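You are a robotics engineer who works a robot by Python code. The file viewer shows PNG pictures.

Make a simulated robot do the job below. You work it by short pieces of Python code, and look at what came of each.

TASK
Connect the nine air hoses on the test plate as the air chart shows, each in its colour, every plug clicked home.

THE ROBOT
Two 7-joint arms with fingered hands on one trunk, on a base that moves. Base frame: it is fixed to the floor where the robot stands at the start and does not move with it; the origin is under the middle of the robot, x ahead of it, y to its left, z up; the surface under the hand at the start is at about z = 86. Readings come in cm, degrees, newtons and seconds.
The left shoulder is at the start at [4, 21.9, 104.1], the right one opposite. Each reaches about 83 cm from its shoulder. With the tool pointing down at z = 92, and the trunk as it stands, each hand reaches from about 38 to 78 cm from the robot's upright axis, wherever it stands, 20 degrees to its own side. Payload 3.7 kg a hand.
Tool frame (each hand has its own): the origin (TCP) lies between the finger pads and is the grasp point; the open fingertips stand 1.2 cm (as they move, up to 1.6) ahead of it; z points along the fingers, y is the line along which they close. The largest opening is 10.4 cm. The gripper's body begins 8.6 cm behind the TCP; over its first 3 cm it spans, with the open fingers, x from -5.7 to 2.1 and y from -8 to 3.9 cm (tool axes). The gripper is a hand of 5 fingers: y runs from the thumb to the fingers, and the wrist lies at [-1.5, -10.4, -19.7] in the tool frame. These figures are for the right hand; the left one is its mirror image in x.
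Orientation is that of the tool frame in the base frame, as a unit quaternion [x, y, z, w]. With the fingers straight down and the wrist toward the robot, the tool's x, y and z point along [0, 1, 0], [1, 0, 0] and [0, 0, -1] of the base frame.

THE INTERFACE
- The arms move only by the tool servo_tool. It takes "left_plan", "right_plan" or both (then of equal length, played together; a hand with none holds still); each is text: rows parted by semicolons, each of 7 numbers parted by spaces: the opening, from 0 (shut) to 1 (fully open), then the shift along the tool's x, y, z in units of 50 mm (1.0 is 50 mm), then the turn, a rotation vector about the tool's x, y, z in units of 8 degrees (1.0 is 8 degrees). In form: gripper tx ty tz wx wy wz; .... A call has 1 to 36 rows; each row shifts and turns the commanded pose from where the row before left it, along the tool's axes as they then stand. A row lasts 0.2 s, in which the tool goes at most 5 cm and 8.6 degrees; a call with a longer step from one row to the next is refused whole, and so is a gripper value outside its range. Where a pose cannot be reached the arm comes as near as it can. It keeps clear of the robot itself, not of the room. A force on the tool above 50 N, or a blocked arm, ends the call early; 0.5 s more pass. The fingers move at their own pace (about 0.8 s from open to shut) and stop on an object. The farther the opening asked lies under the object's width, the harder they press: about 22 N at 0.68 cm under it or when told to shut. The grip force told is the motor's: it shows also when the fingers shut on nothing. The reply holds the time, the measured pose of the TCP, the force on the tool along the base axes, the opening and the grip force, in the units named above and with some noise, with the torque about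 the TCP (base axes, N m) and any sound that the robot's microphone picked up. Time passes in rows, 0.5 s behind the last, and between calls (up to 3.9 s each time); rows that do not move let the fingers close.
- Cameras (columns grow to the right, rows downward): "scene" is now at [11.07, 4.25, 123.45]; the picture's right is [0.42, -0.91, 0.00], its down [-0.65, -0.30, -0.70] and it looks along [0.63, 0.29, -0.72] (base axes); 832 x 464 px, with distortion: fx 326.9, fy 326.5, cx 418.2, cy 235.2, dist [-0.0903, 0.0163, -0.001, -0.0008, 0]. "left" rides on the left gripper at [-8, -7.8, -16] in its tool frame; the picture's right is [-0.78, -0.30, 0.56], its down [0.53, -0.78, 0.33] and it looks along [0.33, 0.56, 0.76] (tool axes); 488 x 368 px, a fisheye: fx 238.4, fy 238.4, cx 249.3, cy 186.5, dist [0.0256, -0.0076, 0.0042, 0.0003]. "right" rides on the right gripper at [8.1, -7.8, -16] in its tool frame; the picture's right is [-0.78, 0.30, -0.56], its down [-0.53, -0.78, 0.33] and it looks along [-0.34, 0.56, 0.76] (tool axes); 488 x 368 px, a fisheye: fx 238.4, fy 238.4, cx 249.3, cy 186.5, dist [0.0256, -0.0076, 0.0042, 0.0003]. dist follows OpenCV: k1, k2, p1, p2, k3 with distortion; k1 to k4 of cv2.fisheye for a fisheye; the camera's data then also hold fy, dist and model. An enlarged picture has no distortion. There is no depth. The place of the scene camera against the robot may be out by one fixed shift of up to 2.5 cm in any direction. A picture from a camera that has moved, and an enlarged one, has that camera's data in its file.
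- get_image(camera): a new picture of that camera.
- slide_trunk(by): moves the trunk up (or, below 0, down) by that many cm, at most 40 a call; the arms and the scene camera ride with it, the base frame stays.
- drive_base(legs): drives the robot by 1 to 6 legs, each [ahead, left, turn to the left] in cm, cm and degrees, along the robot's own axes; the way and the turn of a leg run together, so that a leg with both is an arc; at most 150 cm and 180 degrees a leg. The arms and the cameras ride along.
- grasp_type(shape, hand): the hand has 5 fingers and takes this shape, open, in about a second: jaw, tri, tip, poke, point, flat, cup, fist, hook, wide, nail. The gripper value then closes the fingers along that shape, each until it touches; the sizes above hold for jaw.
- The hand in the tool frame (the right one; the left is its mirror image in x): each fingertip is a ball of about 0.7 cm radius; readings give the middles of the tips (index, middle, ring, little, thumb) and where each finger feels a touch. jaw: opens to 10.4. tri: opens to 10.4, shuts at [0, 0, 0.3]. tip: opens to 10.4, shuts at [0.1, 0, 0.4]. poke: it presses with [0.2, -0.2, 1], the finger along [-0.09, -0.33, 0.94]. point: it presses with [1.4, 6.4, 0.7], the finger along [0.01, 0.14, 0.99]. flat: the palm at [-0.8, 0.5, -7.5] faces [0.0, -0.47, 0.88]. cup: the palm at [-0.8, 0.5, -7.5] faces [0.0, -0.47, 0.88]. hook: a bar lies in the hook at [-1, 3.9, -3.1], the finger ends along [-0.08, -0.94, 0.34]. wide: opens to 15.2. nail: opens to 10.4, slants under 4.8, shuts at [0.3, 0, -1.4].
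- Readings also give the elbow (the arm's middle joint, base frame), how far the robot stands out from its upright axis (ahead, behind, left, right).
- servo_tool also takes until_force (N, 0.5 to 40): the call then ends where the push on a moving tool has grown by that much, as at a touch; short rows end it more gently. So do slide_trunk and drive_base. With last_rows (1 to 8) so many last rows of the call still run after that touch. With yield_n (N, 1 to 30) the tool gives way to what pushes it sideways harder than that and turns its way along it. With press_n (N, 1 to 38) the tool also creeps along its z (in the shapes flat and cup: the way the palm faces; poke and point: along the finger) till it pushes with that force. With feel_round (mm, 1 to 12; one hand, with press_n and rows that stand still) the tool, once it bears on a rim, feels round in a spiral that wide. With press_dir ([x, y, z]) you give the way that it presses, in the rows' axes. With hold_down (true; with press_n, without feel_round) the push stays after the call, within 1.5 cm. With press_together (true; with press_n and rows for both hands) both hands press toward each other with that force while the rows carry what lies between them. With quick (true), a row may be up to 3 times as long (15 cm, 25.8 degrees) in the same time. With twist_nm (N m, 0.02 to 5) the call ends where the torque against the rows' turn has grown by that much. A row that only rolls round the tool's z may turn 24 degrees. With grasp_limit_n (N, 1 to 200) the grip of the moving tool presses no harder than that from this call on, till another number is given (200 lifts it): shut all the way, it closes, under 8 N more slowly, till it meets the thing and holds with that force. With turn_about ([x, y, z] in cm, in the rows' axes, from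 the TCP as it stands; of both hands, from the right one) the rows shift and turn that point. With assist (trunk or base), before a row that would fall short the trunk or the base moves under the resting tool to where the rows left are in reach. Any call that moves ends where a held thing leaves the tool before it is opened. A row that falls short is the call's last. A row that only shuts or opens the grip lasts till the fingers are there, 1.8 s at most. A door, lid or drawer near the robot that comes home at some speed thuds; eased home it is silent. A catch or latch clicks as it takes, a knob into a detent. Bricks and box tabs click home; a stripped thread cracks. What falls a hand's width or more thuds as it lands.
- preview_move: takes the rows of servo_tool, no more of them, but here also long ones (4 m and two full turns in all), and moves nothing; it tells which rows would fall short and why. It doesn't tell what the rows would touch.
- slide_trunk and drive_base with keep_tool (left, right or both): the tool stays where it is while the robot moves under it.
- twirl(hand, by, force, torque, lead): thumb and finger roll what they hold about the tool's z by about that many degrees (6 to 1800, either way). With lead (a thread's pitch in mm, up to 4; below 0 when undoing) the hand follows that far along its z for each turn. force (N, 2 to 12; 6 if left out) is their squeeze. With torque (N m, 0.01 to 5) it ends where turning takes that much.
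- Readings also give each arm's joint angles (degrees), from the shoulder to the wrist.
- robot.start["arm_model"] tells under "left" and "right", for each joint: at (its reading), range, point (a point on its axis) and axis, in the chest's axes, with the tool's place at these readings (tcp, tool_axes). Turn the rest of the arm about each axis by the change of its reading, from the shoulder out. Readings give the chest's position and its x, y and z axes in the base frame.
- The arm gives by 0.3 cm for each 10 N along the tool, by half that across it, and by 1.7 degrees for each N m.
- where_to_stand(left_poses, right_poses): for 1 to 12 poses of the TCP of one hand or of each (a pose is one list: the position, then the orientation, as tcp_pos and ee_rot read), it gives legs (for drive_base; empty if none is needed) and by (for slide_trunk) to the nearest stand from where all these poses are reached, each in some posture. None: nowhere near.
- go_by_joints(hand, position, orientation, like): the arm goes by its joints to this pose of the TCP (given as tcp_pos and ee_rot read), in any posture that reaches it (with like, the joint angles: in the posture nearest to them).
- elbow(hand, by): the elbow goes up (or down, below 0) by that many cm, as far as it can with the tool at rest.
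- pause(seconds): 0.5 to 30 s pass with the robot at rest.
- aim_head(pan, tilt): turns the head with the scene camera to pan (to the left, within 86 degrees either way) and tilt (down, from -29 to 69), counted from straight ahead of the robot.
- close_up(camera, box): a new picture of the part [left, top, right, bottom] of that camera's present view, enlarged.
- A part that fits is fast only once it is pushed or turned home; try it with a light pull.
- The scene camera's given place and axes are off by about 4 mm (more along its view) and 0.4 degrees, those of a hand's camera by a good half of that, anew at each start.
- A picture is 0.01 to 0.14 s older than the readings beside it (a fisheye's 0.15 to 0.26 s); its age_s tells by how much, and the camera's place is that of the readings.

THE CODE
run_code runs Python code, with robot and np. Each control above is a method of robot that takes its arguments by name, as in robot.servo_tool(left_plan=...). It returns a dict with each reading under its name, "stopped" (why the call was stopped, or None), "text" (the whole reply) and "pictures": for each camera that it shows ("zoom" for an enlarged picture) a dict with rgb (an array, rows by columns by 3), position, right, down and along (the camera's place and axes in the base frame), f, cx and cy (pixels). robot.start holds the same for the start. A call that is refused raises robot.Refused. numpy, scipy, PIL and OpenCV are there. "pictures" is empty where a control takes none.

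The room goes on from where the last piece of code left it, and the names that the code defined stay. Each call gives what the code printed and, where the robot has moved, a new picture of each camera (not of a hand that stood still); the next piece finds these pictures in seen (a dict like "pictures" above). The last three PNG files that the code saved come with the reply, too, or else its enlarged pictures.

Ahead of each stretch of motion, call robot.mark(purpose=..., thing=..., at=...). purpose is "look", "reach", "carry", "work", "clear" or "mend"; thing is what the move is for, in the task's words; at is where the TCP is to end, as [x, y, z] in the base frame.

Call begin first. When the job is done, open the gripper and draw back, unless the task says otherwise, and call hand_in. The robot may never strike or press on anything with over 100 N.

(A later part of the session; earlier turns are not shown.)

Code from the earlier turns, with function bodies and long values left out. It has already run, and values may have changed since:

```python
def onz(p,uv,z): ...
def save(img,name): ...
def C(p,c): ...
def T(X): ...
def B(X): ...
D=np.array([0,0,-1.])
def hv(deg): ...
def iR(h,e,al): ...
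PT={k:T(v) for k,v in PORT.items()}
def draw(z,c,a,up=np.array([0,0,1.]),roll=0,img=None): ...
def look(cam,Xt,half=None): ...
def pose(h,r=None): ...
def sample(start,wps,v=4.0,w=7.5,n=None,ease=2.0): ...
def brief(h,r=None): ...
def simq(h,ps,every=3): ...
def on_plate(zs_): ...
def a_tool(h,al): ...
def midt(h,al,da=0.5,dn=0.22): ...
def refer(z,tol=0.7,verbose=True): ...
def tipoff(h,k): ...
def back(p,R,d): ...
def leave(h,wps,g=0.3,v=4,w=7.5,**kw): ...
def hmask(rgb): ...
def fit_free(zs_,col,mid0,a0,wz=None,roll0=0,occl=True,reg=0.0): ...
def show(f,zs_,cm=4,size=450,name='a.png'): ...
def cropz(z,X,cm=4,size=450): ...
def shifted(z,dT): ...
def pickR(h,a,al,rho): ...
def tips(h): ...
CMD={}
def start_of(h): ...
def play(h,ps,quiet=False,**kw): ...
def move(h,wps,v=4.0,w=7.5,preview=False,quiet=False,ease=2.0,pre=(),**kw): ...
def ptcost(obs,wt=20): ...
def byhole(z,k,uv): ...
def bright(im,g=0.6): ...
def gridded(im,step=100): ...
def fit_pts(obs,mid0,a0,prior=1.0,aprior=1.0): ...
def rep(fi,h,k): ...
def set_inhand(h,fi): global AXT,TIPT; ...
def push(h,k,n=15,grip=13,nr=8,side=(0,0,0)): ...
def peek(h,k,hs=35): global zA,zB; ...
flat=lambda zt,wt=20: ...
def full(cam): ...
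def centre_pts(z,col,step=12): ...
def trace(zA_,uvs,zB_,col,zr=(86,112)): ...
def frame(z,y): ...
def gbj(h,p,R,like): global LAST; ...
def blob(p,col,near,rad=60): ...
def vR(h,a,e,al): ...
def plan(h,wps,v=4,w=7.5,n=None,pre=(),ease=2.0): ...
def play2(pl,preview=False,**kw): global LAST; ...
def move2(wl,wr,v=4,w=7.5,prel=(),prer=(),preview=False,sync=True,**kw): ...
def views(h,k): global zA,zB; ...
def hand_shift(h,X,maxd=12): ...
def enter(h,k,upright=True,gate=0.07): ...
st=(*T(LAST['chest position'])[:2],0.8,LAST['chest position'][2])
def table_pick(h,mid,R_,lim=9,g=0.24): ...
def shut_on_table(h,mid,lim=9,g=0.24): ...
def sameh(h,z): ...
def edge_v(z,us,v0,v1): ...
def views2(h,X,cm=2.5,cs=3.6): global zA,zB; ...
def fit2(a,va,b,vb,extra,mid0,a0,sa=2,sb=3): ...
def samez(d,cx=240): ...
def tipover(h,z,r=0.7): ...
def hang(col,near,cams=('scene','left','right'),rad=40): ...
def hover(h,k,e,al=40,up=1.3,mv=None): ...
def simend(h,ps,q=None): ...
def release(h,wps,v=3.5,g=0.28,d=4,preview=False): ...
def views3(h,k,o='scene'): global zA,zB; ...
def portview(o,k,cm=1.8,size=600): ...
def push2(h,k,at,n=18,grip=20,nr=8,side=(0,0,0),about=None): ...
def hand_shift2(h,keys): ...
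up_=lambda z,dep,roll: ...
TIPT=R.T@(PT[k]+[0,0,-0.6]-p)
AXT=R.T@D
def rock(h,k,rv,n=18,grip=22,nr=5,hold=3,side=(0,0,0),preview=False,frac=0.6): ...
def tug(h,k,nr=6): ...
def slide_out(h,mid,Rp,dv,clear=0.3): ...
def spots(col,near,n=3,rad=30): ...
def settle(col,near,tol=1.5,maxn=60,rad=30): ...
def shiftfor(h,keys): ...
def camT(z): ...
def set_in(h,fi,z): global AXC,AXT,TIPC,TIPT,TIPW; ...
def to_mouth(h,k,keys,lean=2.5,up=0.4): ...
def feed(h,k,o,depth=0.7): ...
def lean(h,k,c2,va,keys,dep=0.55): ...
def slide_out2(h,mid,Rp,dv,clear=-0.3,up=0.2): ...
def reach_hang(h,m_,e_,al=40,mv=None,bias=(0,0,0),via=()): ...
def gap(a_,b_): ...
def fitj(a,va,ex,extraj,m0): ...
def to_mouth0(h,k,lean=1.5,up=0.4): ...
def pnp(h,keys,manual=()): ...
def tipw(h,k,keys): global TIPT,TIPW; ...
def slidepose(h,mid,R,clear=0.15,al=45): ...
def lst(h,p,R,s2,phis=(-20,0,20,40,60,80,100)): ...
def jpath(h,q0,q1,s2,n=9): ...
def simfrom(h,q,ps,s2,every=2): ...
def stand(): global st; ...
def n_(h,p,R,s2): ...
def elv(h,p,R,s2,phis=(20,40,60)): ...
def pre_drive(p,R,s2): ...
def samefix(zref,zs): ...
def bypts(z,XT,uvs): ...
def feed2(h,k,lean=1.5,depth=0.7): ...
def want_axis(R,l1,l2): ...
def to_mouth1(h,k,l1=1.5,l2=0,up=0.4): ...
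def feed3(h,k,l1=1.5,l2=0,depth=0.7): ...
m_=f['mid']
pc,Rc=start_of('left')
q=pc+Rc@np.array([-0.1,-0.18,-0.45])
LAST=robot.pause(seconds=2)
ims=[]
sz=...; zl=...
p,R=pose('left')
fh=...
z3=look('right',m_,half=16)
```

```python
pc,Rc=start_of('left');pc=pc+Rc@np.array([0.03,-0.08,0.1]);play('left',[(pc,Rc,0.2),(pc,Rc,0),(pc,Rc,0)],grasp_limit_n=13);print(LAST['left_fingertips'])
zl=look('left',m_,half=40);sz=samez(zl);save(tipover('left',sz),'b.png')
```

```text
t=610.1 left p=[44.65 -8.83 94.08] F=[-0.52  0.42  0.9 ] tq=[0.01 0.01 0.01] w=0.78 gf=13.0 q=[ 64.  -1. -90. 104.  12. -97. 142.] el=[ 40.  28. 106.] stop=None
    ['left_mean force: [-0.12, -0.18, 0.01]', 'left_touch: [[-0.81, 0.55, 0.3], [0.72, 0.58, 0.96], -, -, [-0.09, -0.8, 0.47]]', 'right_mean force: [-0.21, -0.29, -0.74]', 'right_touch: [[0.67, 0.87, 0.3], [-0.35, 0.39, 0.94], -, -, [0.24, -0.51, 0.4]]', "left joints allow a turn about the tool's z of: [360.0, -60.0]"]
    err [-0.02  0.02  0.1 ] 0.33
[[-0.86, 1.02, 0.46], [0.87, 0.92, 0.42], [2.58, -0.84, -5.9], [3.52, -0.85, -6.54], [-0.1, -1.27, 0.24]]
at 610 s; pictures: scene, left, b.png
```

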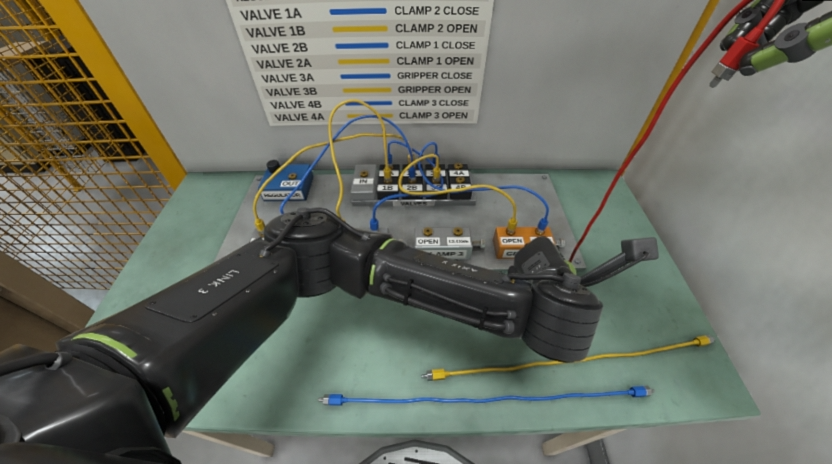

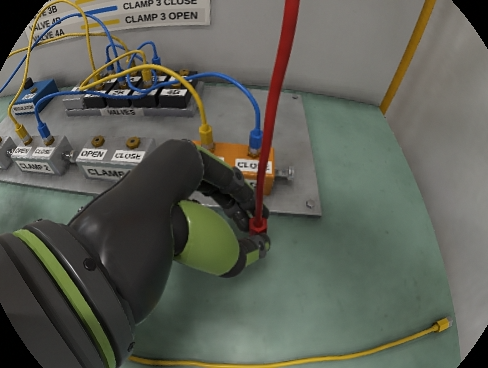

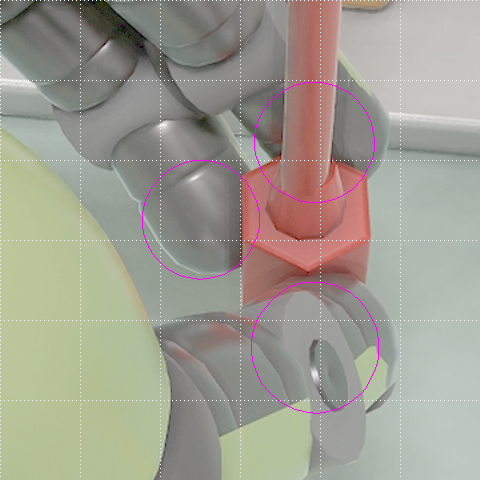

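```python
robot.mark(purpose='carry',thing='red hose to the valve inlet',at=B(PT['IN']+[0,0,4]).round(1).tolist())
LAST=robot.drive_base(legs=[[-0.2,17.0,11.3]]);CMD.clear();stand();brief('right');brief('left');print(LAST['right_fingertips'],LAST['left_fingertips'])
z1=refer(look('scene',[66,32,100],half=125));z2=look('left',[66,32,100],half=130);z3=look('right',[66,32,100],half=80)
save(gridded(z1['rgb']),'a.png');save(np.hstack([gridded(z['rgb']) for z in (z2,z3)]),'b.png')
```

```text
stand [ 6.23 31.76] (np.float64(6.602144192239988), np.float64(31.68175172027064), 0.34, np.float64(120.32))
t=612.2 right p=[ 45.17  13.75 129.51] F=[-0.72  0.47 -1.  ] tq=[-0.02 -0.02 -0.01] w=0.69 gf=12.6 q=[131.  70. -83. 120. 106. -74.  75.] el=[ 20. -19. 129.] stop=None
    ['left_touch: [[-0.85, 0.47, 0.39], [0.64, 0.64, 0.96], -, -, [-0.12, -0.79, 0.4]]', 'right_touch: [[0.73, 0.85, 0.34], [-0.45, 0.35, 0.86], -, -, [0.14, -0.52, 0.37]]']
t=612.2 left p=[49.63 15.76 94.14] F=[-0.57 -0.28  0.3 ] tq=[-0.01 -0.02  0.01] w=0.76 gf=13.3 q=[ 64.  -2. -90. 104.  12. -97. 142.] el=[ 39.  51. 106.] stop=None
    ['left_touch: [[-0.85, 0.47, 0.39], [0.64, 0.64, 0.96], -, -, [-0.12, -0.79, 0.4]]', 'right_touch: [[0.73, 0.85, 0.34], [-0.45, 0.35, 0.86], -, -, [0.14, -0.52, 0.37]]']
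[[0.77, 1.21, 0.47], [-0.8, 0.71, 0.3], [-2.5, -0.4, -6.56], [-3.62, -0.61, -6.95], [0.02, -0.99, 0.23]] [[-0.86, 1.02, 0.46], [0.87, 0.92, 0.42], [2.5, -0.44, -6.55], [3.71, -0.52, -7.12], [-0.1, -1.27, 0.24]]
refer ['IN', '4A', 'OUT'] shift [0.01 0.05 0.  ] rest 0.02
at 612 s; pictures: scene, right, left, a.png, b.png
```

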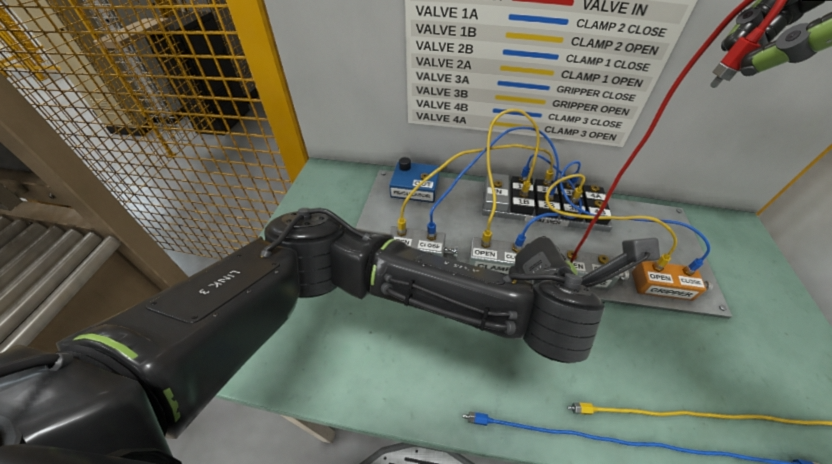

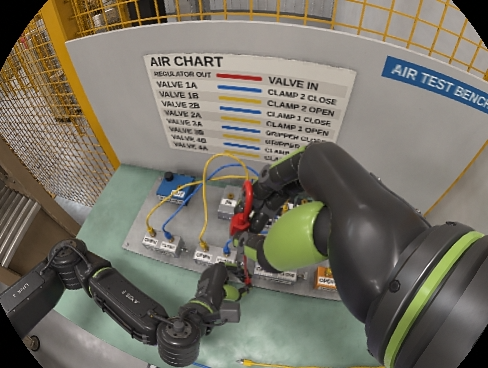

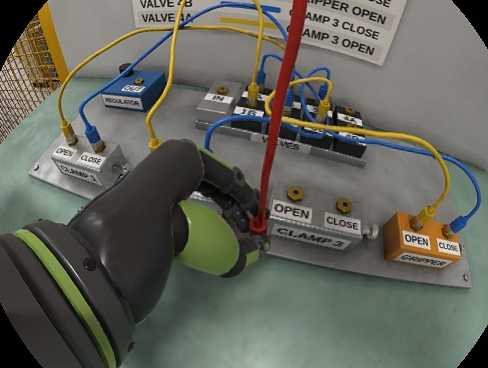

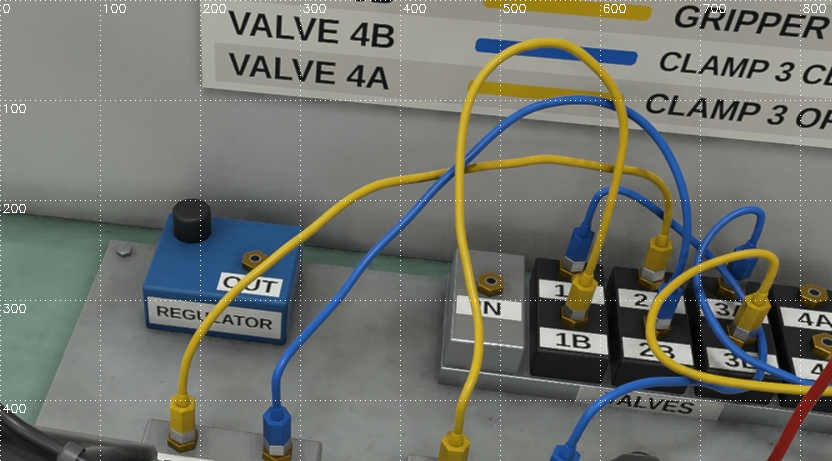

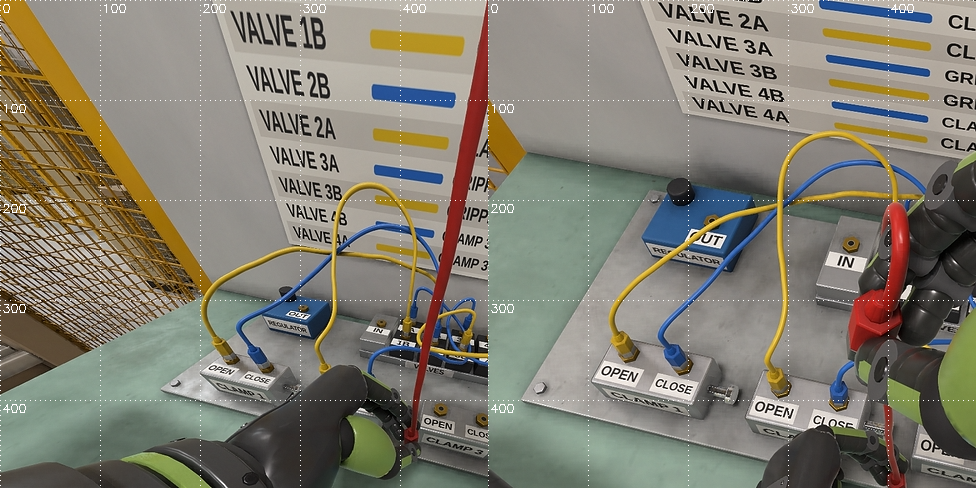

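```python
print('yellow tall');trace(z1,[(602,250),(620,170),(618,100),(585,58),(540,45),(495,65),(467,120),(460,200),(472,300),(474,370)],z3,'y',zr=(92,116))
print('yellow 2A');trace(z1,[(655,180),(600,165),(540,160),(480,168),(400,181),(340,205),(280,250),(225,300),(192,350)],z3,'y',zr=(92,112))
print('blue 2B');trace(z1,[(684,200),(660,135),(610,102),(555,104),(505,130),(440,185),(380,245),(320,315),(282,365)],z3,'b',zr=(92,112))
print('yellow 3B');trace(z1,[(765,257),(720,260),(670,290),(650,330),(680,368),(750,385),(820,388)],z2,'y',zr=(92,112))
p,R=pose('right');zA=look('right',p,half=36);zB=look('scene',p,half=60)
c1=cropz(zA,B(p+R@[0.3,0.3,0.7]),2.5,600);c2=cropz(zB,B(p+R@[0.3,0.3,0.7]),4,600);save(np.hstack([gridded(bright(c1['rgb'],.7)),gridded(bright(c2['rgb'],.7))]),'a.png')
```

```text
yellow tall
(602, 250) [[55.0, 24.0, 109.0]]
(620, 170) [[72.2, 20.3, 101.8], [56.3, 24.0, 112.1]]
(618, 100) [[80.4, 19.9, 101.5], [72.8, 21.5, 105.8], [64.2, 23.3, 110.7], [58.1, 24.6, 114.2]]
(585, 58) [[88.7, 21.2, 99.7], [75.4, 23.4, 106.7], [72.8, 23.9, 108.1], [61.4, 25.7, 114.1]]
(540, 45) [[86.9, 24.7, 101.3], [74.5, 26.2, 107.7], [71.8, 26.5, 109.1], [66.4, 27.1, 111.9]]
(495, 65) [[91.8, 27.0, 96.9], [73.4, 28.5, 106.9], [72.5, 28.5, 107.4], [71.9, 28.6, 107.7]]
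(467, 120) [[86.1, 28.6, 95.6], [83.2, 28.8, 97.4], [69.2, 29.7, 105.9], [59.6, 30.3, 111.7], [58.6, 30.4, 112.3]]
(460, 200) [[74.0, 28.9, 97.3], [66.2, 29.5, 102.8], [48.6, 30.7, 115.3]]
(472, 300) [[62.1, 28.1, 99.4]]
(474, 370) [[58.5, 27.6, 97.6]]
yellow 2A
(655, 180) [[62.2, 20.9, 107.9], [61.3, 21.2, 108.5]]
(600, 165) [[74.5, 21.0, 100.5], [71.9, 21.6, 102.2], [57.5, 24.6, 111.5]]
(540, 160) [[81.1, 23.6, 96.2], [70.1, 25.2, 103.3], [61.3, 26.5, 109.0]]
(480, 168) [[68.5, 28.5, 103.4], [65.7, 28.8, 105.3]]
(400, 181) [[73.8, 32.8, 98.4], [65.2, 32.8, 104.3], [55.1, 32.9, 111.3], [54.7, 32.9, 111.6]]
(340, 205) [[66.5, 36.0, 101.4], [65.0, 35.9, 102.5]]
(280, 250) [[71.3, 39.9, 93.9], [69.4, 39.7, 95.4]]
(225, 300) [[67.4, 42.9, 92.5], [66.4, 42.7, 93.4], [65.8, 42.5, 93.9], [64.9, 42.4, 94.7], [64.4, 42.3, 95.2], [63.8, 42.2, 95.7], [63.2, 42.0, 96.2], [63.0, 42.0, 96.4], [62.5, 41.9, 96.9], [61.7, 41.7, 97.6], [61.5, 41.7, 97.8], [61.2, 41.6, 98.0], [60.8, 41.6, 98.4], [59.9, 41.4, 99.2]]
(192, 350) [[57.0, 42.7, 97.9]]
blue 2B
(684, 200) []
(660, 135) [[72.8, 18.7, 103.9]]
(610, 102) [[72.4, 22.0, 105.9]]
(555, 104) [[89.4, 22.3, 95.6], [71.6, 25.0, 105.9], [65.1, 25.9, 109.7], [63.9, 26.1, 110.4]]
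(505, 130) [[72.8, 27.2, 103.3], [71.8, 27.3, 103.9], [71.3, 27.4, 104.2], [70.7, 27.4, 104.6], [70.0, 27.5, 105.0], [69.0, 27.6, 105.6]]
(440, 185) [[71.6, 30.4, 99.9], [71.0, 30.4, 100.3], [70.8, 30.4, 100.5], [70.5, 30.5, 100.7], [60.9, 30.9, 107.3], [58.6, 31.0, 108.9]]
(380, 245) [[67.1, 33.5, 98.5], [66.8, 33.5, 98.7], [66.2, 33.5, 99.2], [62.7, 33.4, 101.9]]
(320, 315) [[66.3, 36.6, 93.2], [63.4, 36.4, 95.8], [63.2, 36.4, 96.0]]
(282, 365) [[58.2, 37.9, 96.5], [57.4, 37.8, 97.3]]
yellow 3B
(765, 257) [[71.0, 10.9, 97.7], [54.5, 17.7, 109.9], [51.9, 18.8, 111.8]]
(720, 260) [[60.8, 17.1, 104.8], [58.3, 18.0, 106.7], [57.9, 18.1, 107.0], [53.3, 19.8, 110.4]]
(670, 290) [[61.5, 18.5, 102.1], [55.1, 20.6, 107.2]]
(650, 330) [[65.5, 17.4, 95.8], [61.7, 18.6, 99.1], [51.2, 22.1, 108.2]]
(680, 368) [[60.7, 16.7, 97.6], [50.3, 20.6, 107.1], [45.6, 22.4, 111.4]]
(750, 385) [[60.0, 13.2, 97.6], [53.7, 16.1, 103.5], [52.0, 16.9, 105.1], [47.7, 18.9, 109.1], [47.4, 19.1, 109.4]]
(820, 388) [[59.8, 9.9, 98.2], [54.8, 12.7, 102.8], [50.9, 14.8, 106.4], [48.2, 16.3, 108.9], [47.8, 16.5, 109.3], [47.2, 16.8, 109.8]]
at 612 s; pictures: a.png
```

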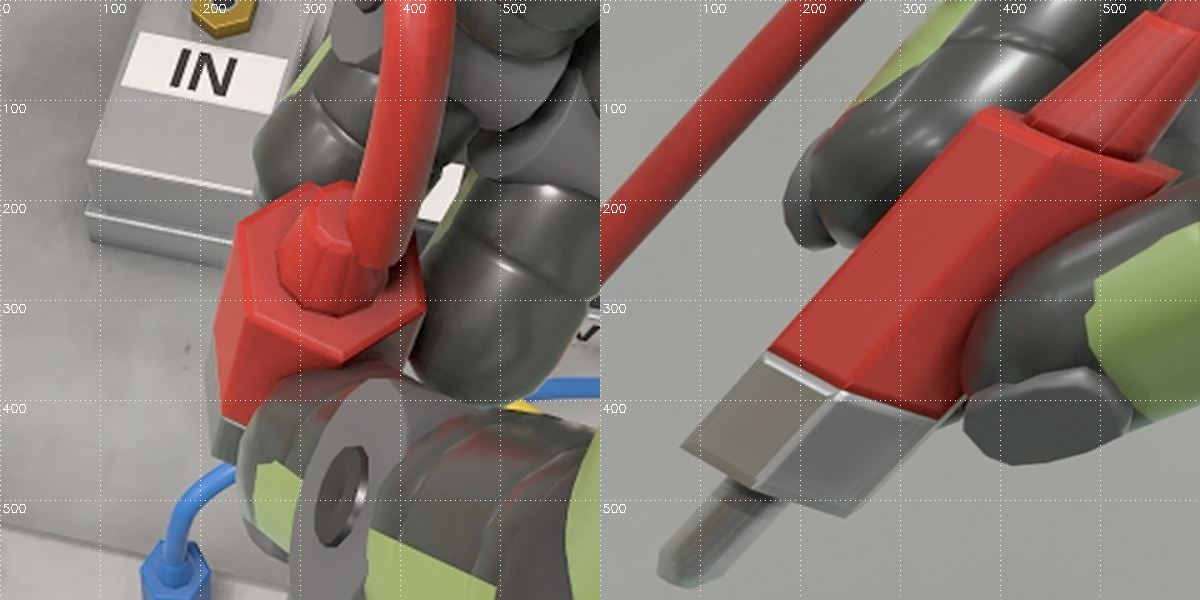

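```python
p,R=pose('right');m0=p+R@[0.3,0.3,0.7]
va=[(239,224),(247,311),(342,362),(426,312)]
fh=fit2(c1,va,None,[],[(c1,-0.78,-1,(219,416),2),(c1,0,-1,(213,453),3),(c1,None,-3,(412,365),3)],m0,D);rep(fh,'right','IN')
best=None
for j in range(6):
    f_=fit2(c2,[],None,[],[(c2,-2.6,-j,(380,112),4),(c2,-2.6,-j-2,(578,173),4),(c2,-0.78,-j,(167,352),3),(c2,-0.78,-j-1,(240,390),3),(c2,-0.78,-j-2,(340,420),3),(c2,0,-j,(81,446),3),(c2,0,-j-2,(246,517),3),(c2,0.85,None,(85,562),3)],m0,D)
    if best is None or f_['cost']<best['cost']: best=f_
rep(best,'right','IN')
print([T(onz(z1,uv,91)).round(1).tolist() for uv in [(146,288),(287,302),(302,228),(170,218)]],T(onz(z1,(192,235),91)).round(1),T(onz(z1,(192,207),94)).round(1))
for al in (22,26,30):
  for e in (0,3,6,10):
    p_,R_=hover('right','IN',e,al,up=0);print(al,e,n_('right',p_,R_,st),'|',n_('right',p_+[3,0,8],R_,st),'|',n_('right',p_+[3,0,20],R_,st),lst('right',p_,R_,st,(60,)))
```

```text
cost 6.1 axis [-0.02  0.18 -0.98] | tool mid [ 0.24 -0.13  0.37] axis [-0.44 -0.06  0.89] | tip-port [-28.32 -11.35  35.4 ]
cost 5.1 axis [ 0.04  0.14 -0.99] | tool mid [ 0.36 -0.09  0.66] axis [-0.47 -0.    0.88] | tip-port [-28.12 -11.16  35.23]
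[[69.3, 48.7, 91.0], [69.6, 39.1, 91.0], [77.6, 39.2, 91.0], [77.0, 48.7, 91.0]] [75.4 46.8 91. ] [74.6 46.5 94. ]
22 0 40..130 | - | - 60 [77, -16, -66, 22, 18, -95, 132] el[40, 20, 114]
22 3 20..130 | - | - 60 [75, -12, -66, 30, 17, -97, 131] el[40, 18, 113]
22 6 20..130 | - | - 60 [74, -10, -66, 36, 17, -98, 130] el[41, 17, 112]
22 10 10..130 | 30..130 | - 60 [72, -7, -66, 42, 17, -98, 128] el[41, 15, 112]
26 0 20..130 | - | - 60 [74, -12, -67, 33, 15, -98, 137] el[40, 18, 112]
26 3 20..130 | 50..130 | - 60 [72, -9, -67, 39, 15, -99, 136] el[40, 17, 112]
26 6 20..130 | 30..130 | - 60 [71, -7, -67, 43, 15, -99, 134] el[41, 15, 111]
26 10 10..130 | 20..130 | 30..130 60 [70, -4, -67, 48, 15, -98, 131] el[41, 14, 111]
30 0 20..130 | 40..130 | - 60 [71, -9, -67, 40, 13, -100, 141] el[40, 17, 111]
30 3 20..130 | 30..130 | 50..130 60 [70, -7, -67, 45, 13, -99, 139] el[40, 15, 111]
30 6 10..130 | 20..130 | 30..130 60 [70, -5, -67, 49, 13, -99, 138] el[40, 14, 110]
30 10 10..130 | 20..130 | 20..130 60 [69, -2, -67, 54, 13, -98, 135] el[40, 13, 109]
at 612 s; pictures: none, as the robot has not moved
```

```python
pr0,Rr0=start_of('right');pl0,Rl0=start_of('left')
RI=lambda e,al: iR('right',hv(e),al);LI=lambda e,al: iR('left',hv(e),al)
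wr=[(np.array([57,19,125]),RI(48,40),0),(np.array([71,25.5,116.5]),RI(14,38),0)]
wl_=[(np.array([50,26,103]),LI(-65,40),0),(np.array([55,42,108]),LI(-70,38),0),(np.array([66,54,105]),LI(-64,36),0)]
a_=plan('left',wl_,2.8);b_=plan('right',wr,2.8,w=6);n=max(len(a_),len(b_));a_=plan('left',wl_,2.8,n=n);b_=plan('right',wr,2.8,w=6,n=n)
print(n,gap(a_,b_));print([int(np.linalg.norm(x[0]-y[0])) for x,y in zip(a_,b_)])
simq('right',b_);simq('left',a_,2);play2({'left':a_,'right':b_},True)
pr,Rr=hover('right','IN',6,26,up=1.6,mv=np.array([0.3,0.2,0.7]))
wr2=[(np.array([76,26,109]),RI(10,34),0),(np.array([75.3,26,101]),RI(7,28),0),(pr,Rr,0)]
b2=sample(b_[-1],wr2,2);a2=sample(a_[-1],[(np.array([72,54,99]),LI(-60,34),0)],2,n=len(b2));print(gap(a2,b2));simq('right',b_+b2,30);simq('left',a_+a2,30);play2({'left':a_+a2,'right':b_+b2},True)
```

```text
20 [18, 16, 15, 14, 15, 15, 17, 18, 20, 21, 23, 23, 24, 24, 23, 23, 23, 22, 22, 22]
[35, 33, 31, 29, 27, 26, 25, 25, 24, 24, 25, 25, 26, 27, 28, 29, 29, 30, 30, 31]
0 True [131.  70. -83. 120. 105. -74.  77.] [ 21. -19. 128.]
3 True [131.  64. -87. 121.  93. -74.  93.] [ 23. -18. 130.]
6 True [130.  56. -91. 121.  82. -77. 112.] [ 26. -15. 132.]
9 True [128.  45. -96. 116.  73. -82. 128.] [ 30. -11. 134.]
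12 True [ 125.   33. -100.  106.   69.  -88.  140.] [ 34.  -6. 135.]
15 True [ 120.   20. -103.   92.   67.  -91.  148.] [ 37.   1. 135.]
18 True [ 115.    9. -106.   75.   66.  -93.  151.] [ 40.   7. 133.]
19 True [ 114.    8. -106.   73.   66.  -94.  151.] [ 40.   8. 132.]
0 True [ 64.  -0. -90. 106.  12. -97. 141.] [ 39.  52. 106.]
2 True [ 67.   6. -86. 114.  16. -99. 138.] [ 40.  55. 108.]
4 True [ 70.  14. -81. 122.  22. -99. 134.] [ 40.  59. 109.]
6 True [ 72.  23. -76. 129.  28. -96. 130.] [ 39.  65. 111.]
8 True [ 73.  34. -72. 132.  35. -90. 124.] [ 37.  70. 113.]
10 True [ 74.  44. -68. 131.  42. -82. 115.] [ 34.  74. 114.]
12 True [ 74.  52. -65. 127.  49. -74. 106.] [ 30.  78. 115.]
14 True [ 73.  57. -64. 121.  52. -68.  99.] [ 29.  79. 115.]
16 True [ 73.  58. -65. 113.  54. -63.  93.] [ 28.  80. 115.]
18 True [ 72.  57. -65. 104.  55. -59.  87.] [ 28.  79. 115.]
19 True [ 72.  56. -66. 103.  55. -59.  87.] [ 29.  79. 115.]
20 rows ['every row is in reach']
[22, 21, 21, 20, 19, 19, 18, 18, 17, 17, 17, 17, 17, 17]
0 True [131.  70. -83. 120. 105. -74.  77.] [ 21. -19. 128.]
30 True [  94.   -7. -112.   41.   65.  -87.  144.] [ 42.  16. 121.]
33 True [  92.   -5. -113.   47.   65.  -89.  150.] [ 42.  15. 120.]
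0 True [ 64.  -0. -90. 106.  12. -97. 141.] [ 39.  52. 106.]
30 True [ 70.  48. -68.  90.  49. -55.  87.] [ 32.  76. 113.]
33 True [ 69.  46. -69.  87.  48. -54.  87.] [ 32.  75. 112.]
34 rows ['every row is in reach']
at 612 s; pictures: scene
```

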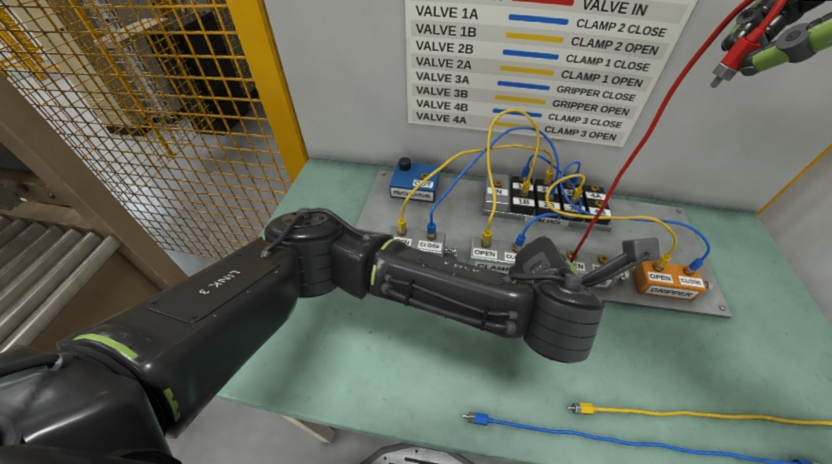

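```python
robot.mark(purpose='carry',thing='red hose to the valve inlet',at=B(pr).round(1).tolist())
a1=plan('left',wl_+[(np.array([69,54.5,103]),LI(-62,35),0)],2.8);b1=plan('right',wr+[(np.array([75.8,26,110.5]),RI(10,35),0)],2.8,w=6);n=max(len(a1),len(b1))
a1=plan('left',wl_+[(np.array([69,54.5,103]),LI(-62,35),0)],2.8,n=n);b1=plan('right',wr+[(np.array([75.8,26,110.5]),RI(10,35),0)],2.8,w=6,n=n)
play2({'left':a1,'right':b1});print(LAST['right_fingertips'],LAST['left_fingertips'])
z2=look('left',[73,28,104],half=80);z3=look('right',[73,26,100],half=90);save(np.hstack([gridded(z['rgb']) for z in (z2,z3)]),'b.png')
```

```text
t=617.8 left p=[ 69.06  54.12 103.1 ] F=[ 0.79 -0.58 -0.2 ] tq=[ 0.03  0.   -0.01] w=0.77 gf=12.8 q=[ 72.  52. -67.  96.  52. -58.  87.] el=[ 30.  78. 114.] stop=None
    ['left_touch: [[-0.75, 0.49, 0.25], [0.6, 0.65, 1.0], -, -, [-0.07, -0.72, 0.42]]', 'right_touch: [[0.63, 0.88, 0.28], [-0.4, 0.35, 0.87], -, -, [0.17, -0.49, 0.44]]', "left joints allow a turn about the tool's z of: [40.0, -120.0]", "right joints allow a turn about the tool's z of: [30.0, -200.0]"]
    err [-0.06  0.38 -0.1 ] 0.26
t=617.8 right p=[ 75.78  25.88 110.64] F=[-0.18 -0.37  0.5 ] tq=[ 0.04  0.   -0.01] w=0.69 gf=13.0 q=[ 105.   -1. -108.   52.   64.  -90.  145.] el=[ 41.  13. 128.] stop=None
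    ['left_touch: [[-0.75, 0.49, 0.25], [0.6, 0.65, 1.0], -, -, [-0.07, -0.72, 0.42]]', 'right_touch: [[0.63, 0.88, 0.28], [-0.4, 0.35, 0.87], -, -, [0.17, -0.49, 0.44]]', "left joints allow a turn about the tool's z of: [40.0, -120.0]", "right joints allow a turn about the tool's z of: [30.0, -200.0]"]
    err [ 0.02  0.12 -0.14] 0.23
[[0.77, 1.21, 0.47], [-0.8, 0.71, 0.3], [-2.5, -0.4, -6.56], [-3.62, -0.61, -6.95], [0.05, -0.92, 0.28]] [[-0.97, 0.91, 0.42], [0.86, 0.84, 0.4], [2.5, -0.44, -6.55], [3.71, -0.52, -7.12], [-0.02, -1.26, 0.25]]
at 618 s; pictures: scene, right, left, b.png
```

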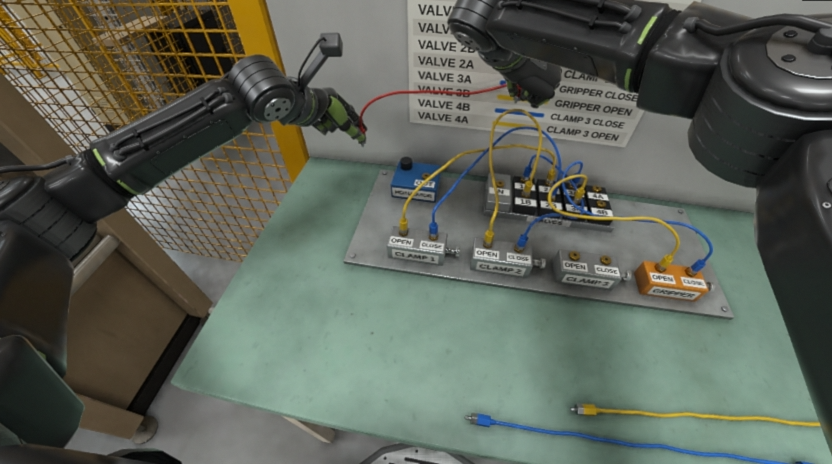

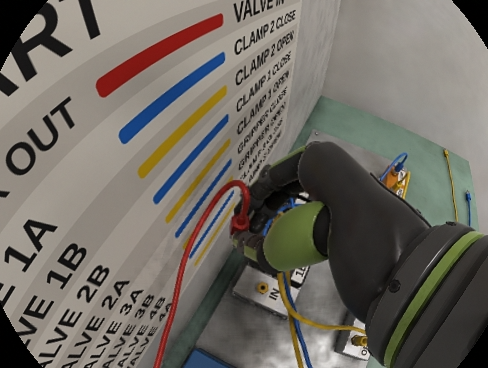

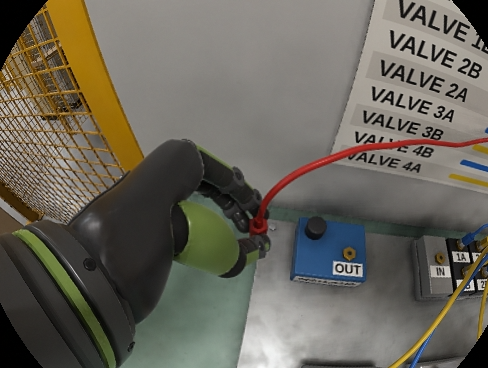

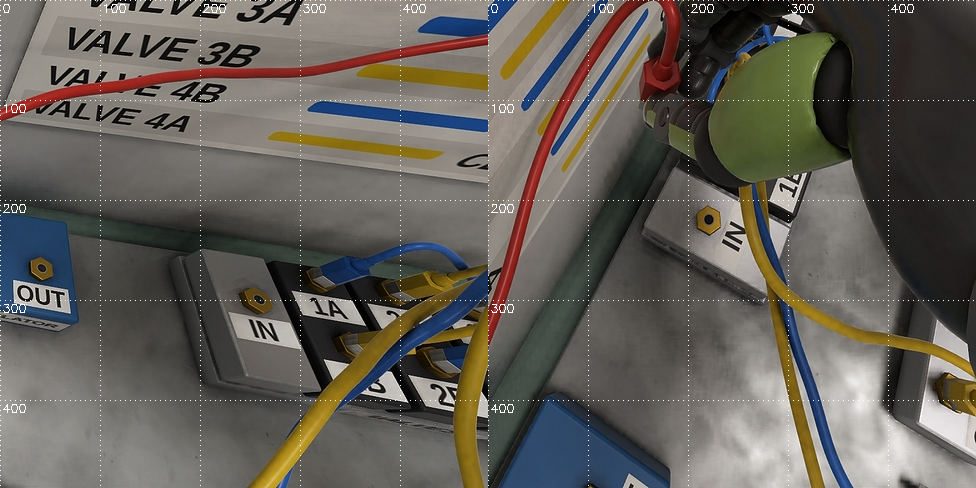

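```python
wr2=[(np.array([75.3,26,102]),RI(7,29),0),(pr+[0.4,0,1.5],Rr,0),(pr,Rr,0)]
b2=plan('right',wr2,1.2,w=4);a2=plan('left',[(np.array([71,53,99]),LI(-66,34),0)],1.2,n=len(b2));print(gap(a2,b2))
play2({'left':a2,'right':b2},until_force=5);print(LAST['right_fingertips'],LAST['left_fingertips'])
MIDT=np.array([0.3,0.2,0.7]);c1,c2=views3('right','IN','left')
```

```text
[19, 19, 19, 18, 18, 18, 17, 17, 17, 17, 17, 16, 16, 16, 17]
t=624.5 left p=[71.27 52.86 99.17] F=[ 0.28  0.35 -0.9 ] tq=[-0.02  0.   -0.02] w=0.72 gf=13.5 q=[ 69.  47. -68.  88.  52. -52.  80.] el=[ 32.  76. 112.] stop=None
    ['left_touch: [[-0.79, 0.5, 0.34], [0.58, 0.27, 0.5], -, -, [-0.1, -0.8, 0.4]]', 'right_touch: [[0.73, 0.99, 0.3], -, -, -, [0.01, -0.27, 0.29]]', "left joints allow a turn about the tool's z of: [30.0, -100.0]", "right joints allow a turn about the tool's z of: [20.0, -210.0]"]
    err [-0.27  0.14 -0.17] 0.36
t=624.5 right p=[72.84 25.93 96.27] F=[0.14 1.1  0.8 ] tq=[-0.05  0.02  0.03] w=0.68 gf=13.0 q=[ 85.  -3. -96.  48.  47. -96. 145.] el=[ 42.  14. 117.] stop=None
    ['left_touch: [[-0.79, 0.5, 0.34], [0.58, 0.27, 0.5], -, -, [-0.1, -0.8, 0.4]]', 'right_touch: [[0.73, 0.99, 0.3], -, -, -, [0.01, -0.27, 0.29]]', "left joints allow a turn about the tool's z of: [30.0, -100.0]", "right joints allow a turn about the tool's z of: [20.0, -210.0]"]
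    err [-0.08  0.13 -0.18] 0.5
[[0.99, 1.4, 0.41], [-0.94, 0.21, 0.09], [-2.5, -0.4, -6.56], [-3.62, -0.61, -6.95], [-0.22, -0.73, 0.09]] [[-0.97, 0.91, 0.42], [0.91, 0.78, 0.34], [2.5, -0.44, -6.55], [3.71, -0.52, -7.12], [-0.02, -1.26, 0.25]]
refer ['IN'] shift [0.04 0.02 0.  ] rest 0.0
at 624 s; pictures: scene, right, left, a.png
```

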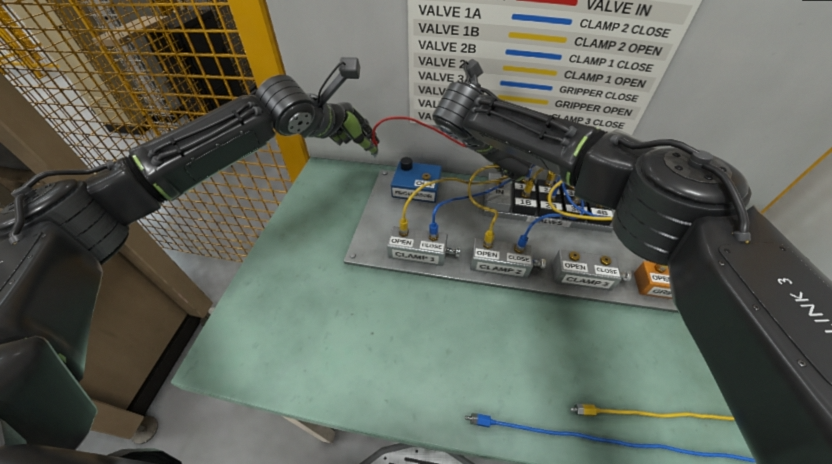

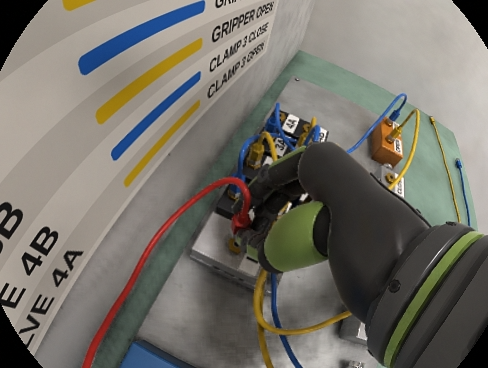

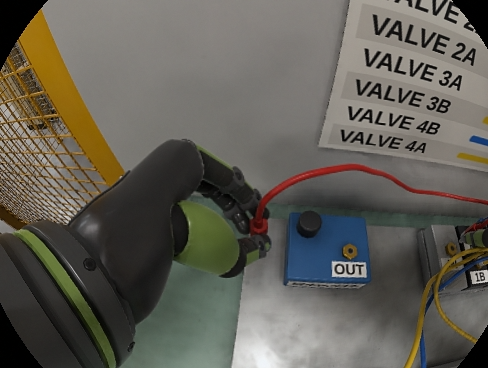

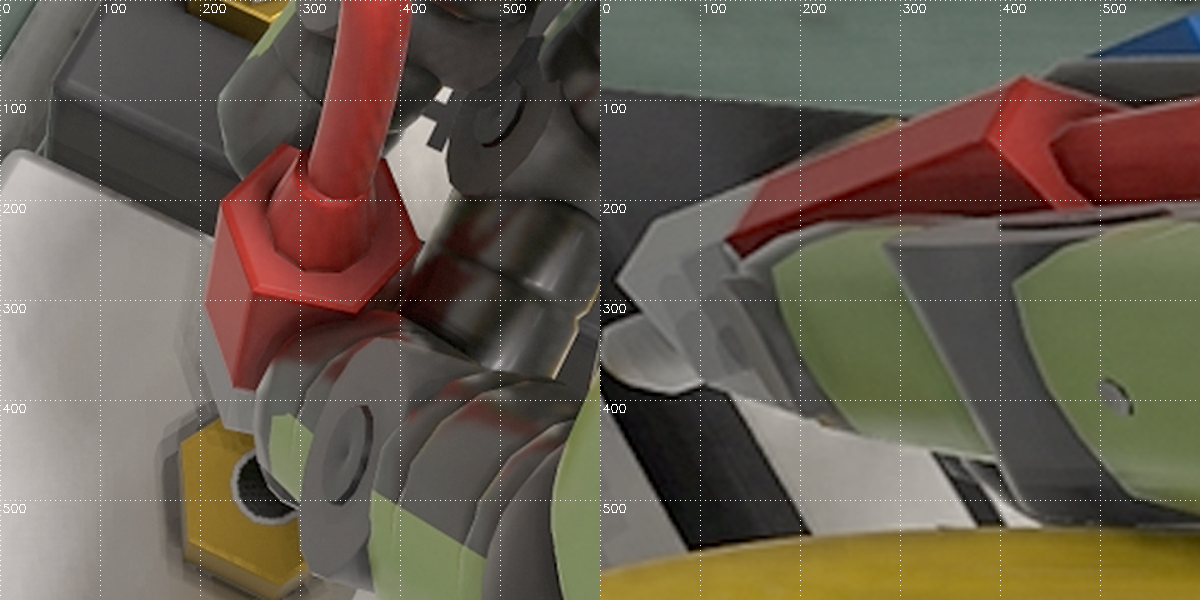

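```python
p,R=pose('right');m0=p+R@MIDT
c1s=byhole(c1,'IN',(270,484))
va=[(224,203),(254,289),(357,313),(424,245)]
ex=[(c1s,-0.78,0,(206,303),3),(c1s,-0.78,-1,(235,389),2),(c1s,0,-1,(225,427),4)]
fh=fit2(c1s,va,None,[],ex,m0,D);rep(fh,'right','IN')
fi=fitj(c1s,va,ex+[(c2,0.85,None,(30,352),5)],[(c2,-2.6,0,(422,75),5),(c2,-2.6,1,(388,138),5),(c2,-0.78,0,(158,178),5),(c2,-0.78,1,(127,243),5),(c2,0,0,(50,220),5),(c2,0,1,(17,283),5)],m0);rep(fi,'right','IN')
c3=cropz(zB,B(PT['IN']+[0,0,2]),5,600)
save(np.hstack([draw(z,fi['c'],fi['a'],fi['up'],fi['roll'],bright(z['rgb'],.7)) for z in (c1s,c2,c3)]),'a.png')
for t in tips('right'):
    d=t-fi['mid'];s_=d@fi['at'];print(round(s_,2),R.T@(d-s_*fi['at']))
```

```text
hole shift [ 0.21  0.09 -0.02]
cost 1.4 axis [-0.03  0.04 -1.  ] | tool mid [0.48 0.13 0.68] axis [-0.46 -0.05  0.89] | tip-port [0.14 0.04 1.88]
cost 16.8 axis [-0.02  0.04 -1.  ] | tool mid [0.37 0.25 0.98] axis [-0.45 -0.05  0.89] | tip-port [ 0.23 -0.07  1.56]
-0.84 [0.24 1.1  0.18]
-0.2 [-1.4  -0.06 -0.71]
-0.48 [-0.81 -1.01 -0.47]
at 624 s; pictures: a.png
```

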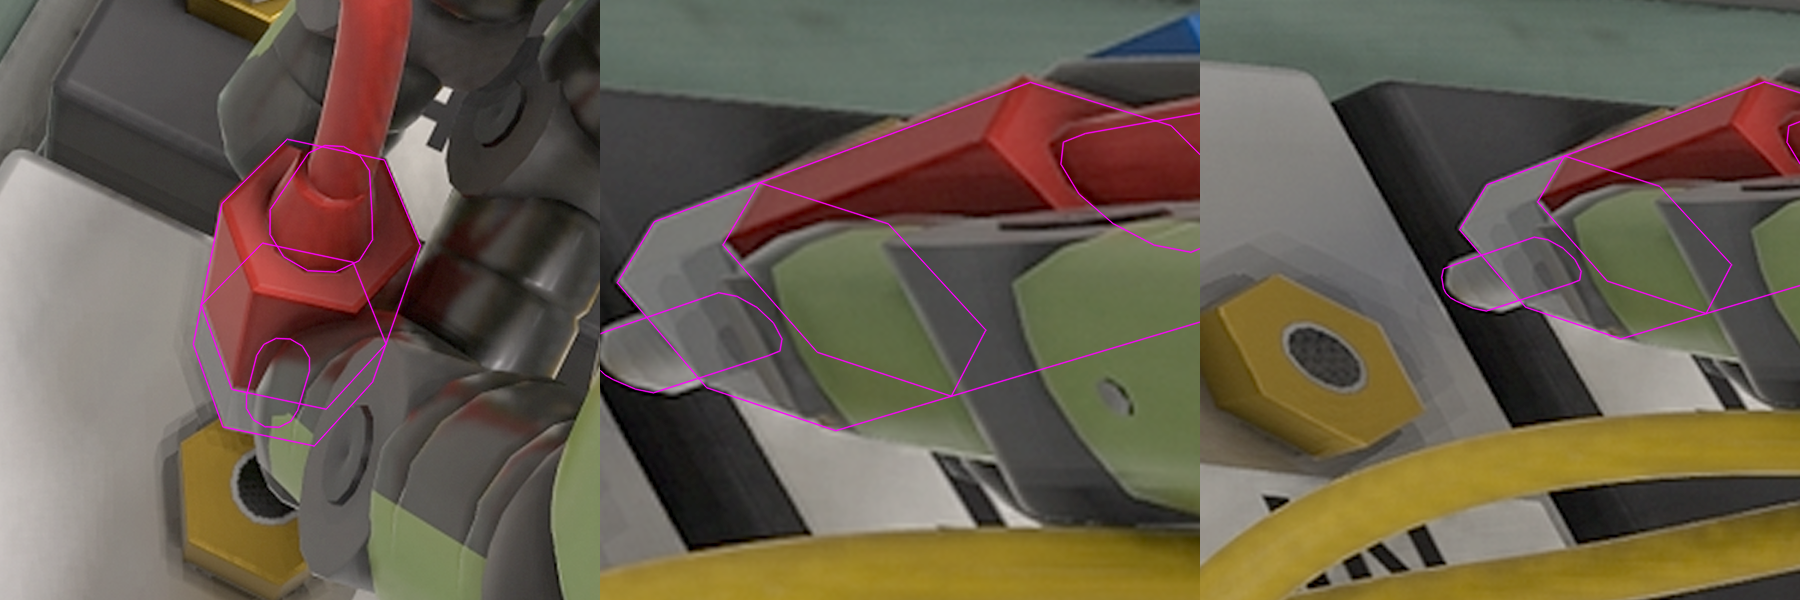

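```python
set_in('right',fi,c1s);to_mouth1('right','IN',1.0,0,up=0.4);print(LAST['right_fingertips'])
MIDT=TIPT-2.3*AXT;c1,c2=views3('right','IN','left');c2=cropz(zB,B(PT['IN']+[0,0,1.8]),4.5,600);save(np.hstack([gridded(bright(c1['rgb'],.7)),gridded(bright(c2['rgb'],.7))]),'a.png')
```

```text
t=625.6 right p=[72.54 26.3  95.04] F=[0.13 0.59 0.5 ] tq=[-0.04  0.07  0.  ] w=0.68 gf=12.7 q=[ 82.  -4. -95.  48.  42. -97. 146.] el=[ 42.  15. 116.] stop=None
    ['left_touch: [[-0.72, 0.55, 0.26], [0.6, 0.28, 0.47], -, -, [-0.1, -0.78, 0.41]]', 'right_touch: [[0.81, 0.99, 0.31], -, -, -, [-0.05, -0.29, 0.27]]', "right joints allow a turn about the tool's z of: [20.0, -210.0]"]
    err [-0.04 -0.04 -0.07] 0.11
[0.   0.14 0.36]
[[0.99, 1.4, 0.41], [-0.94, 0.21, 0.09], [-2.5, -0.4, -6.56], [-3.62, -0.61, -6.95], [-0.22, -0.73, 0.09]]
refer ['IN'] shift [ 0.11  0.07 -0.03] rest 0.0
at 626 s; pictures: scene, right, a.png
```

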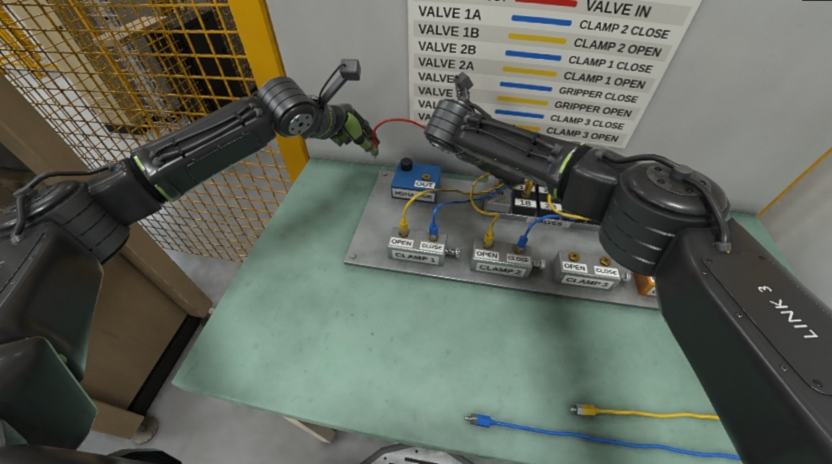

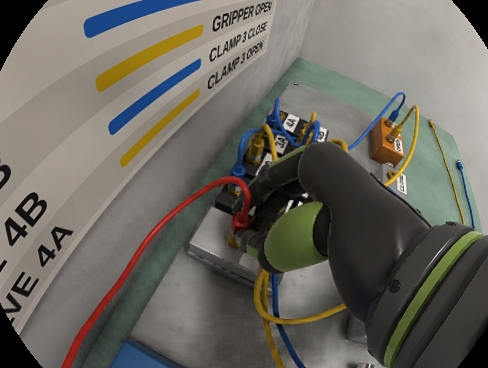

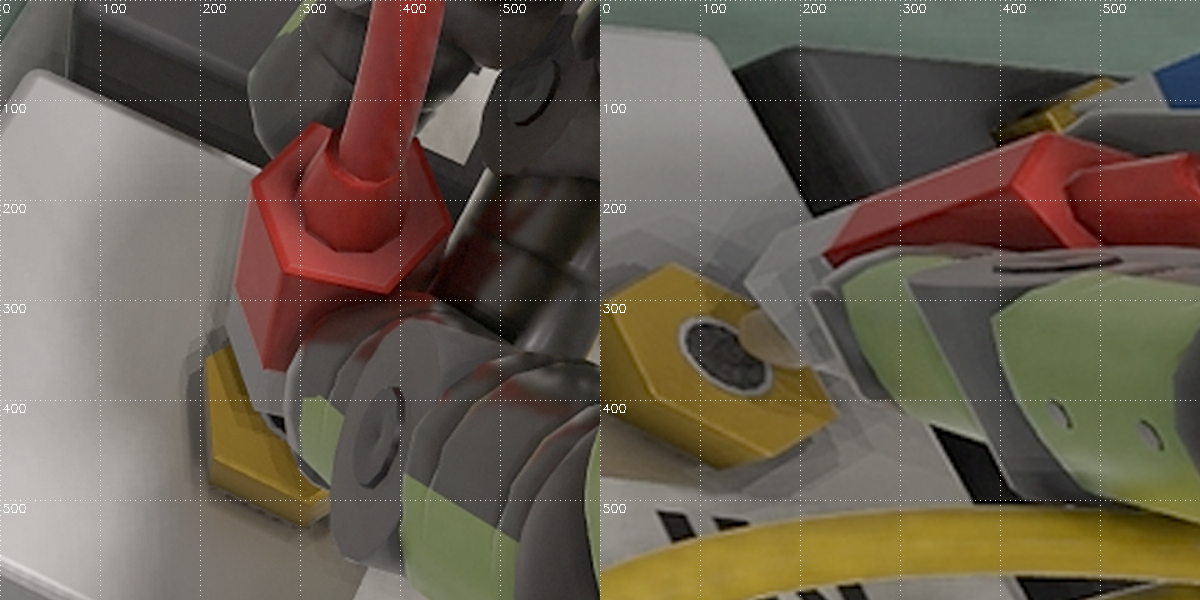

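```python
p,R=pose('right');m0=p+R@MIDT
c1s=byhole(c1,'IN',(297,400));c2s=byhole(c2,'IN',(126,356))
va=[(252,182),(283,270),(387,293),(453,225)]
ex=[(c1s,-0.78,0,(234,283),3),(c1s,-0.78,-1,(264,370),2),(c1s,0,-1,(255,410),4)]
fi=fitj(c1s,va,ex+[(c2s,0.85,None,(168,335),4)],[(c2s,-2.6,0,(445,132),4),(c2s,-2.6,1,(415,185),4),(c2s,-0.78,0,(253,208),4),(c2s,-0.78,1,(222,257),4),(c2s,0,0,(172,236),4),(c2s,0,1,(146,285),4)],m0);rep(fi,'right','IN')
set_in('right',fi,c1s);o=tipoff('right','IN')
if np.linalg.norm(o[:2])<0.35 and fi['cost']<40:
    feed3('right','IN',1.0,0);print(LAST['right_fingertips'])
    if tipoff('right','IN')[2]<-0.1:
        sn=push('right','IN',n=14,grip=15);print('snap',sn)
c1,c2=views3('right','IN','left');c2=cropz(zB,B(PT['IN']+[0,0,1.8]),4.5,600);save(np.hstack([gridded(bright(c1['rgb'],.7)),gridded(bright(c2['rgb'],.7))]),'a.png')
```

```text
hole shift [ 0.15  0.21 -0.08]
hole shift [-0.    0.01 -0.01]
cost 14.3 axis [ 0.   -0.01 -1.  ] | tool mid [0.32 0.37 1.04] axis [-0.45 -0.06  0.89] | tip-port [-0.01  0.03  0.29]
t=627.2 right p=[72.46 26.3  94.17] F=[-0.34  0.79  2.  ] tq=[-0.04  0.02 -0.03] w=0.69 gf=13.0 q=[ 82.  -5. -95.  46.  41. -96. 146.] el=[ 41.  15. 115.] stop=stopped in row 4 (right hand): the force on the tool changed by as much as was asked; the commanded pose now lies on the row's line, as far along as the tool got
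    ['left_touch: [[-0.66, 0.54, 0.31], [0.61, 0.43, 0.66], -, -, [-0.13, -0.75, 0.34]]', 'right_touch: [[0.75, 1.02, 0.27], -, -, -, [0.01, -0.25, 0.17]]', "right joints allow a turn about the tool's z of: [20.0, -210.0]", "stopped in row 4 (right hand): the force on the tool changed by as much as was asked; the commanded pose now lies on the row's line, as far along as the tool got"]
    err [ 0.05 -0.04 -0.19] 0.26
tip-port [-0.09 -0.01 -0.58]
[[0.99, 1.4, 0.41], [-0.88, 0.21, 0.0], [-2.5, -0.4, -6.56], [-3.62, -0.61, -6.95], [-0.22, -0.73, 0.09]]
t=629.1 right p=[72.47 26.3  93.78] F=[-0.85  1.72 12.1 ] tq=[-0.05 -0.02  0.05] w=0.53 gf=14.8 q=[ 81.  -6. -95.  45.  40. -96. 146.] el=[ 41.  15. 115.] stop=None
    ['left_mean force: [-0.01, -0.06, -0.18]', 'left_touch: [[-0.73, 0.49, 0.29], [0.64, 0.34, 0.62], -, -, [-0.11, -0.81, 0.35]]', 'right_mean force: [-0.79, 0.67, 8.97]', 'right_touch: [[0.94, 1.26, 0.4], -, -, -, [-0.04, -0.13, 0.21]]', "right joints allow a turn about the tool's z of: [20.0, -210.0]"]
    err [-0.01  0.    0.39] 0.41
tip-port [-0.07 -0.01 -0.96] [[1.08, 1.48, 0.49], [-0.98, 0.31, 0.09], [-2.5, -0.4, -6.56], [-3.62, -0.61, -6.95], [-0.11, -0.48, 0.15]]
snap False
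at 629 s; pictures: scene, right, a.png
```

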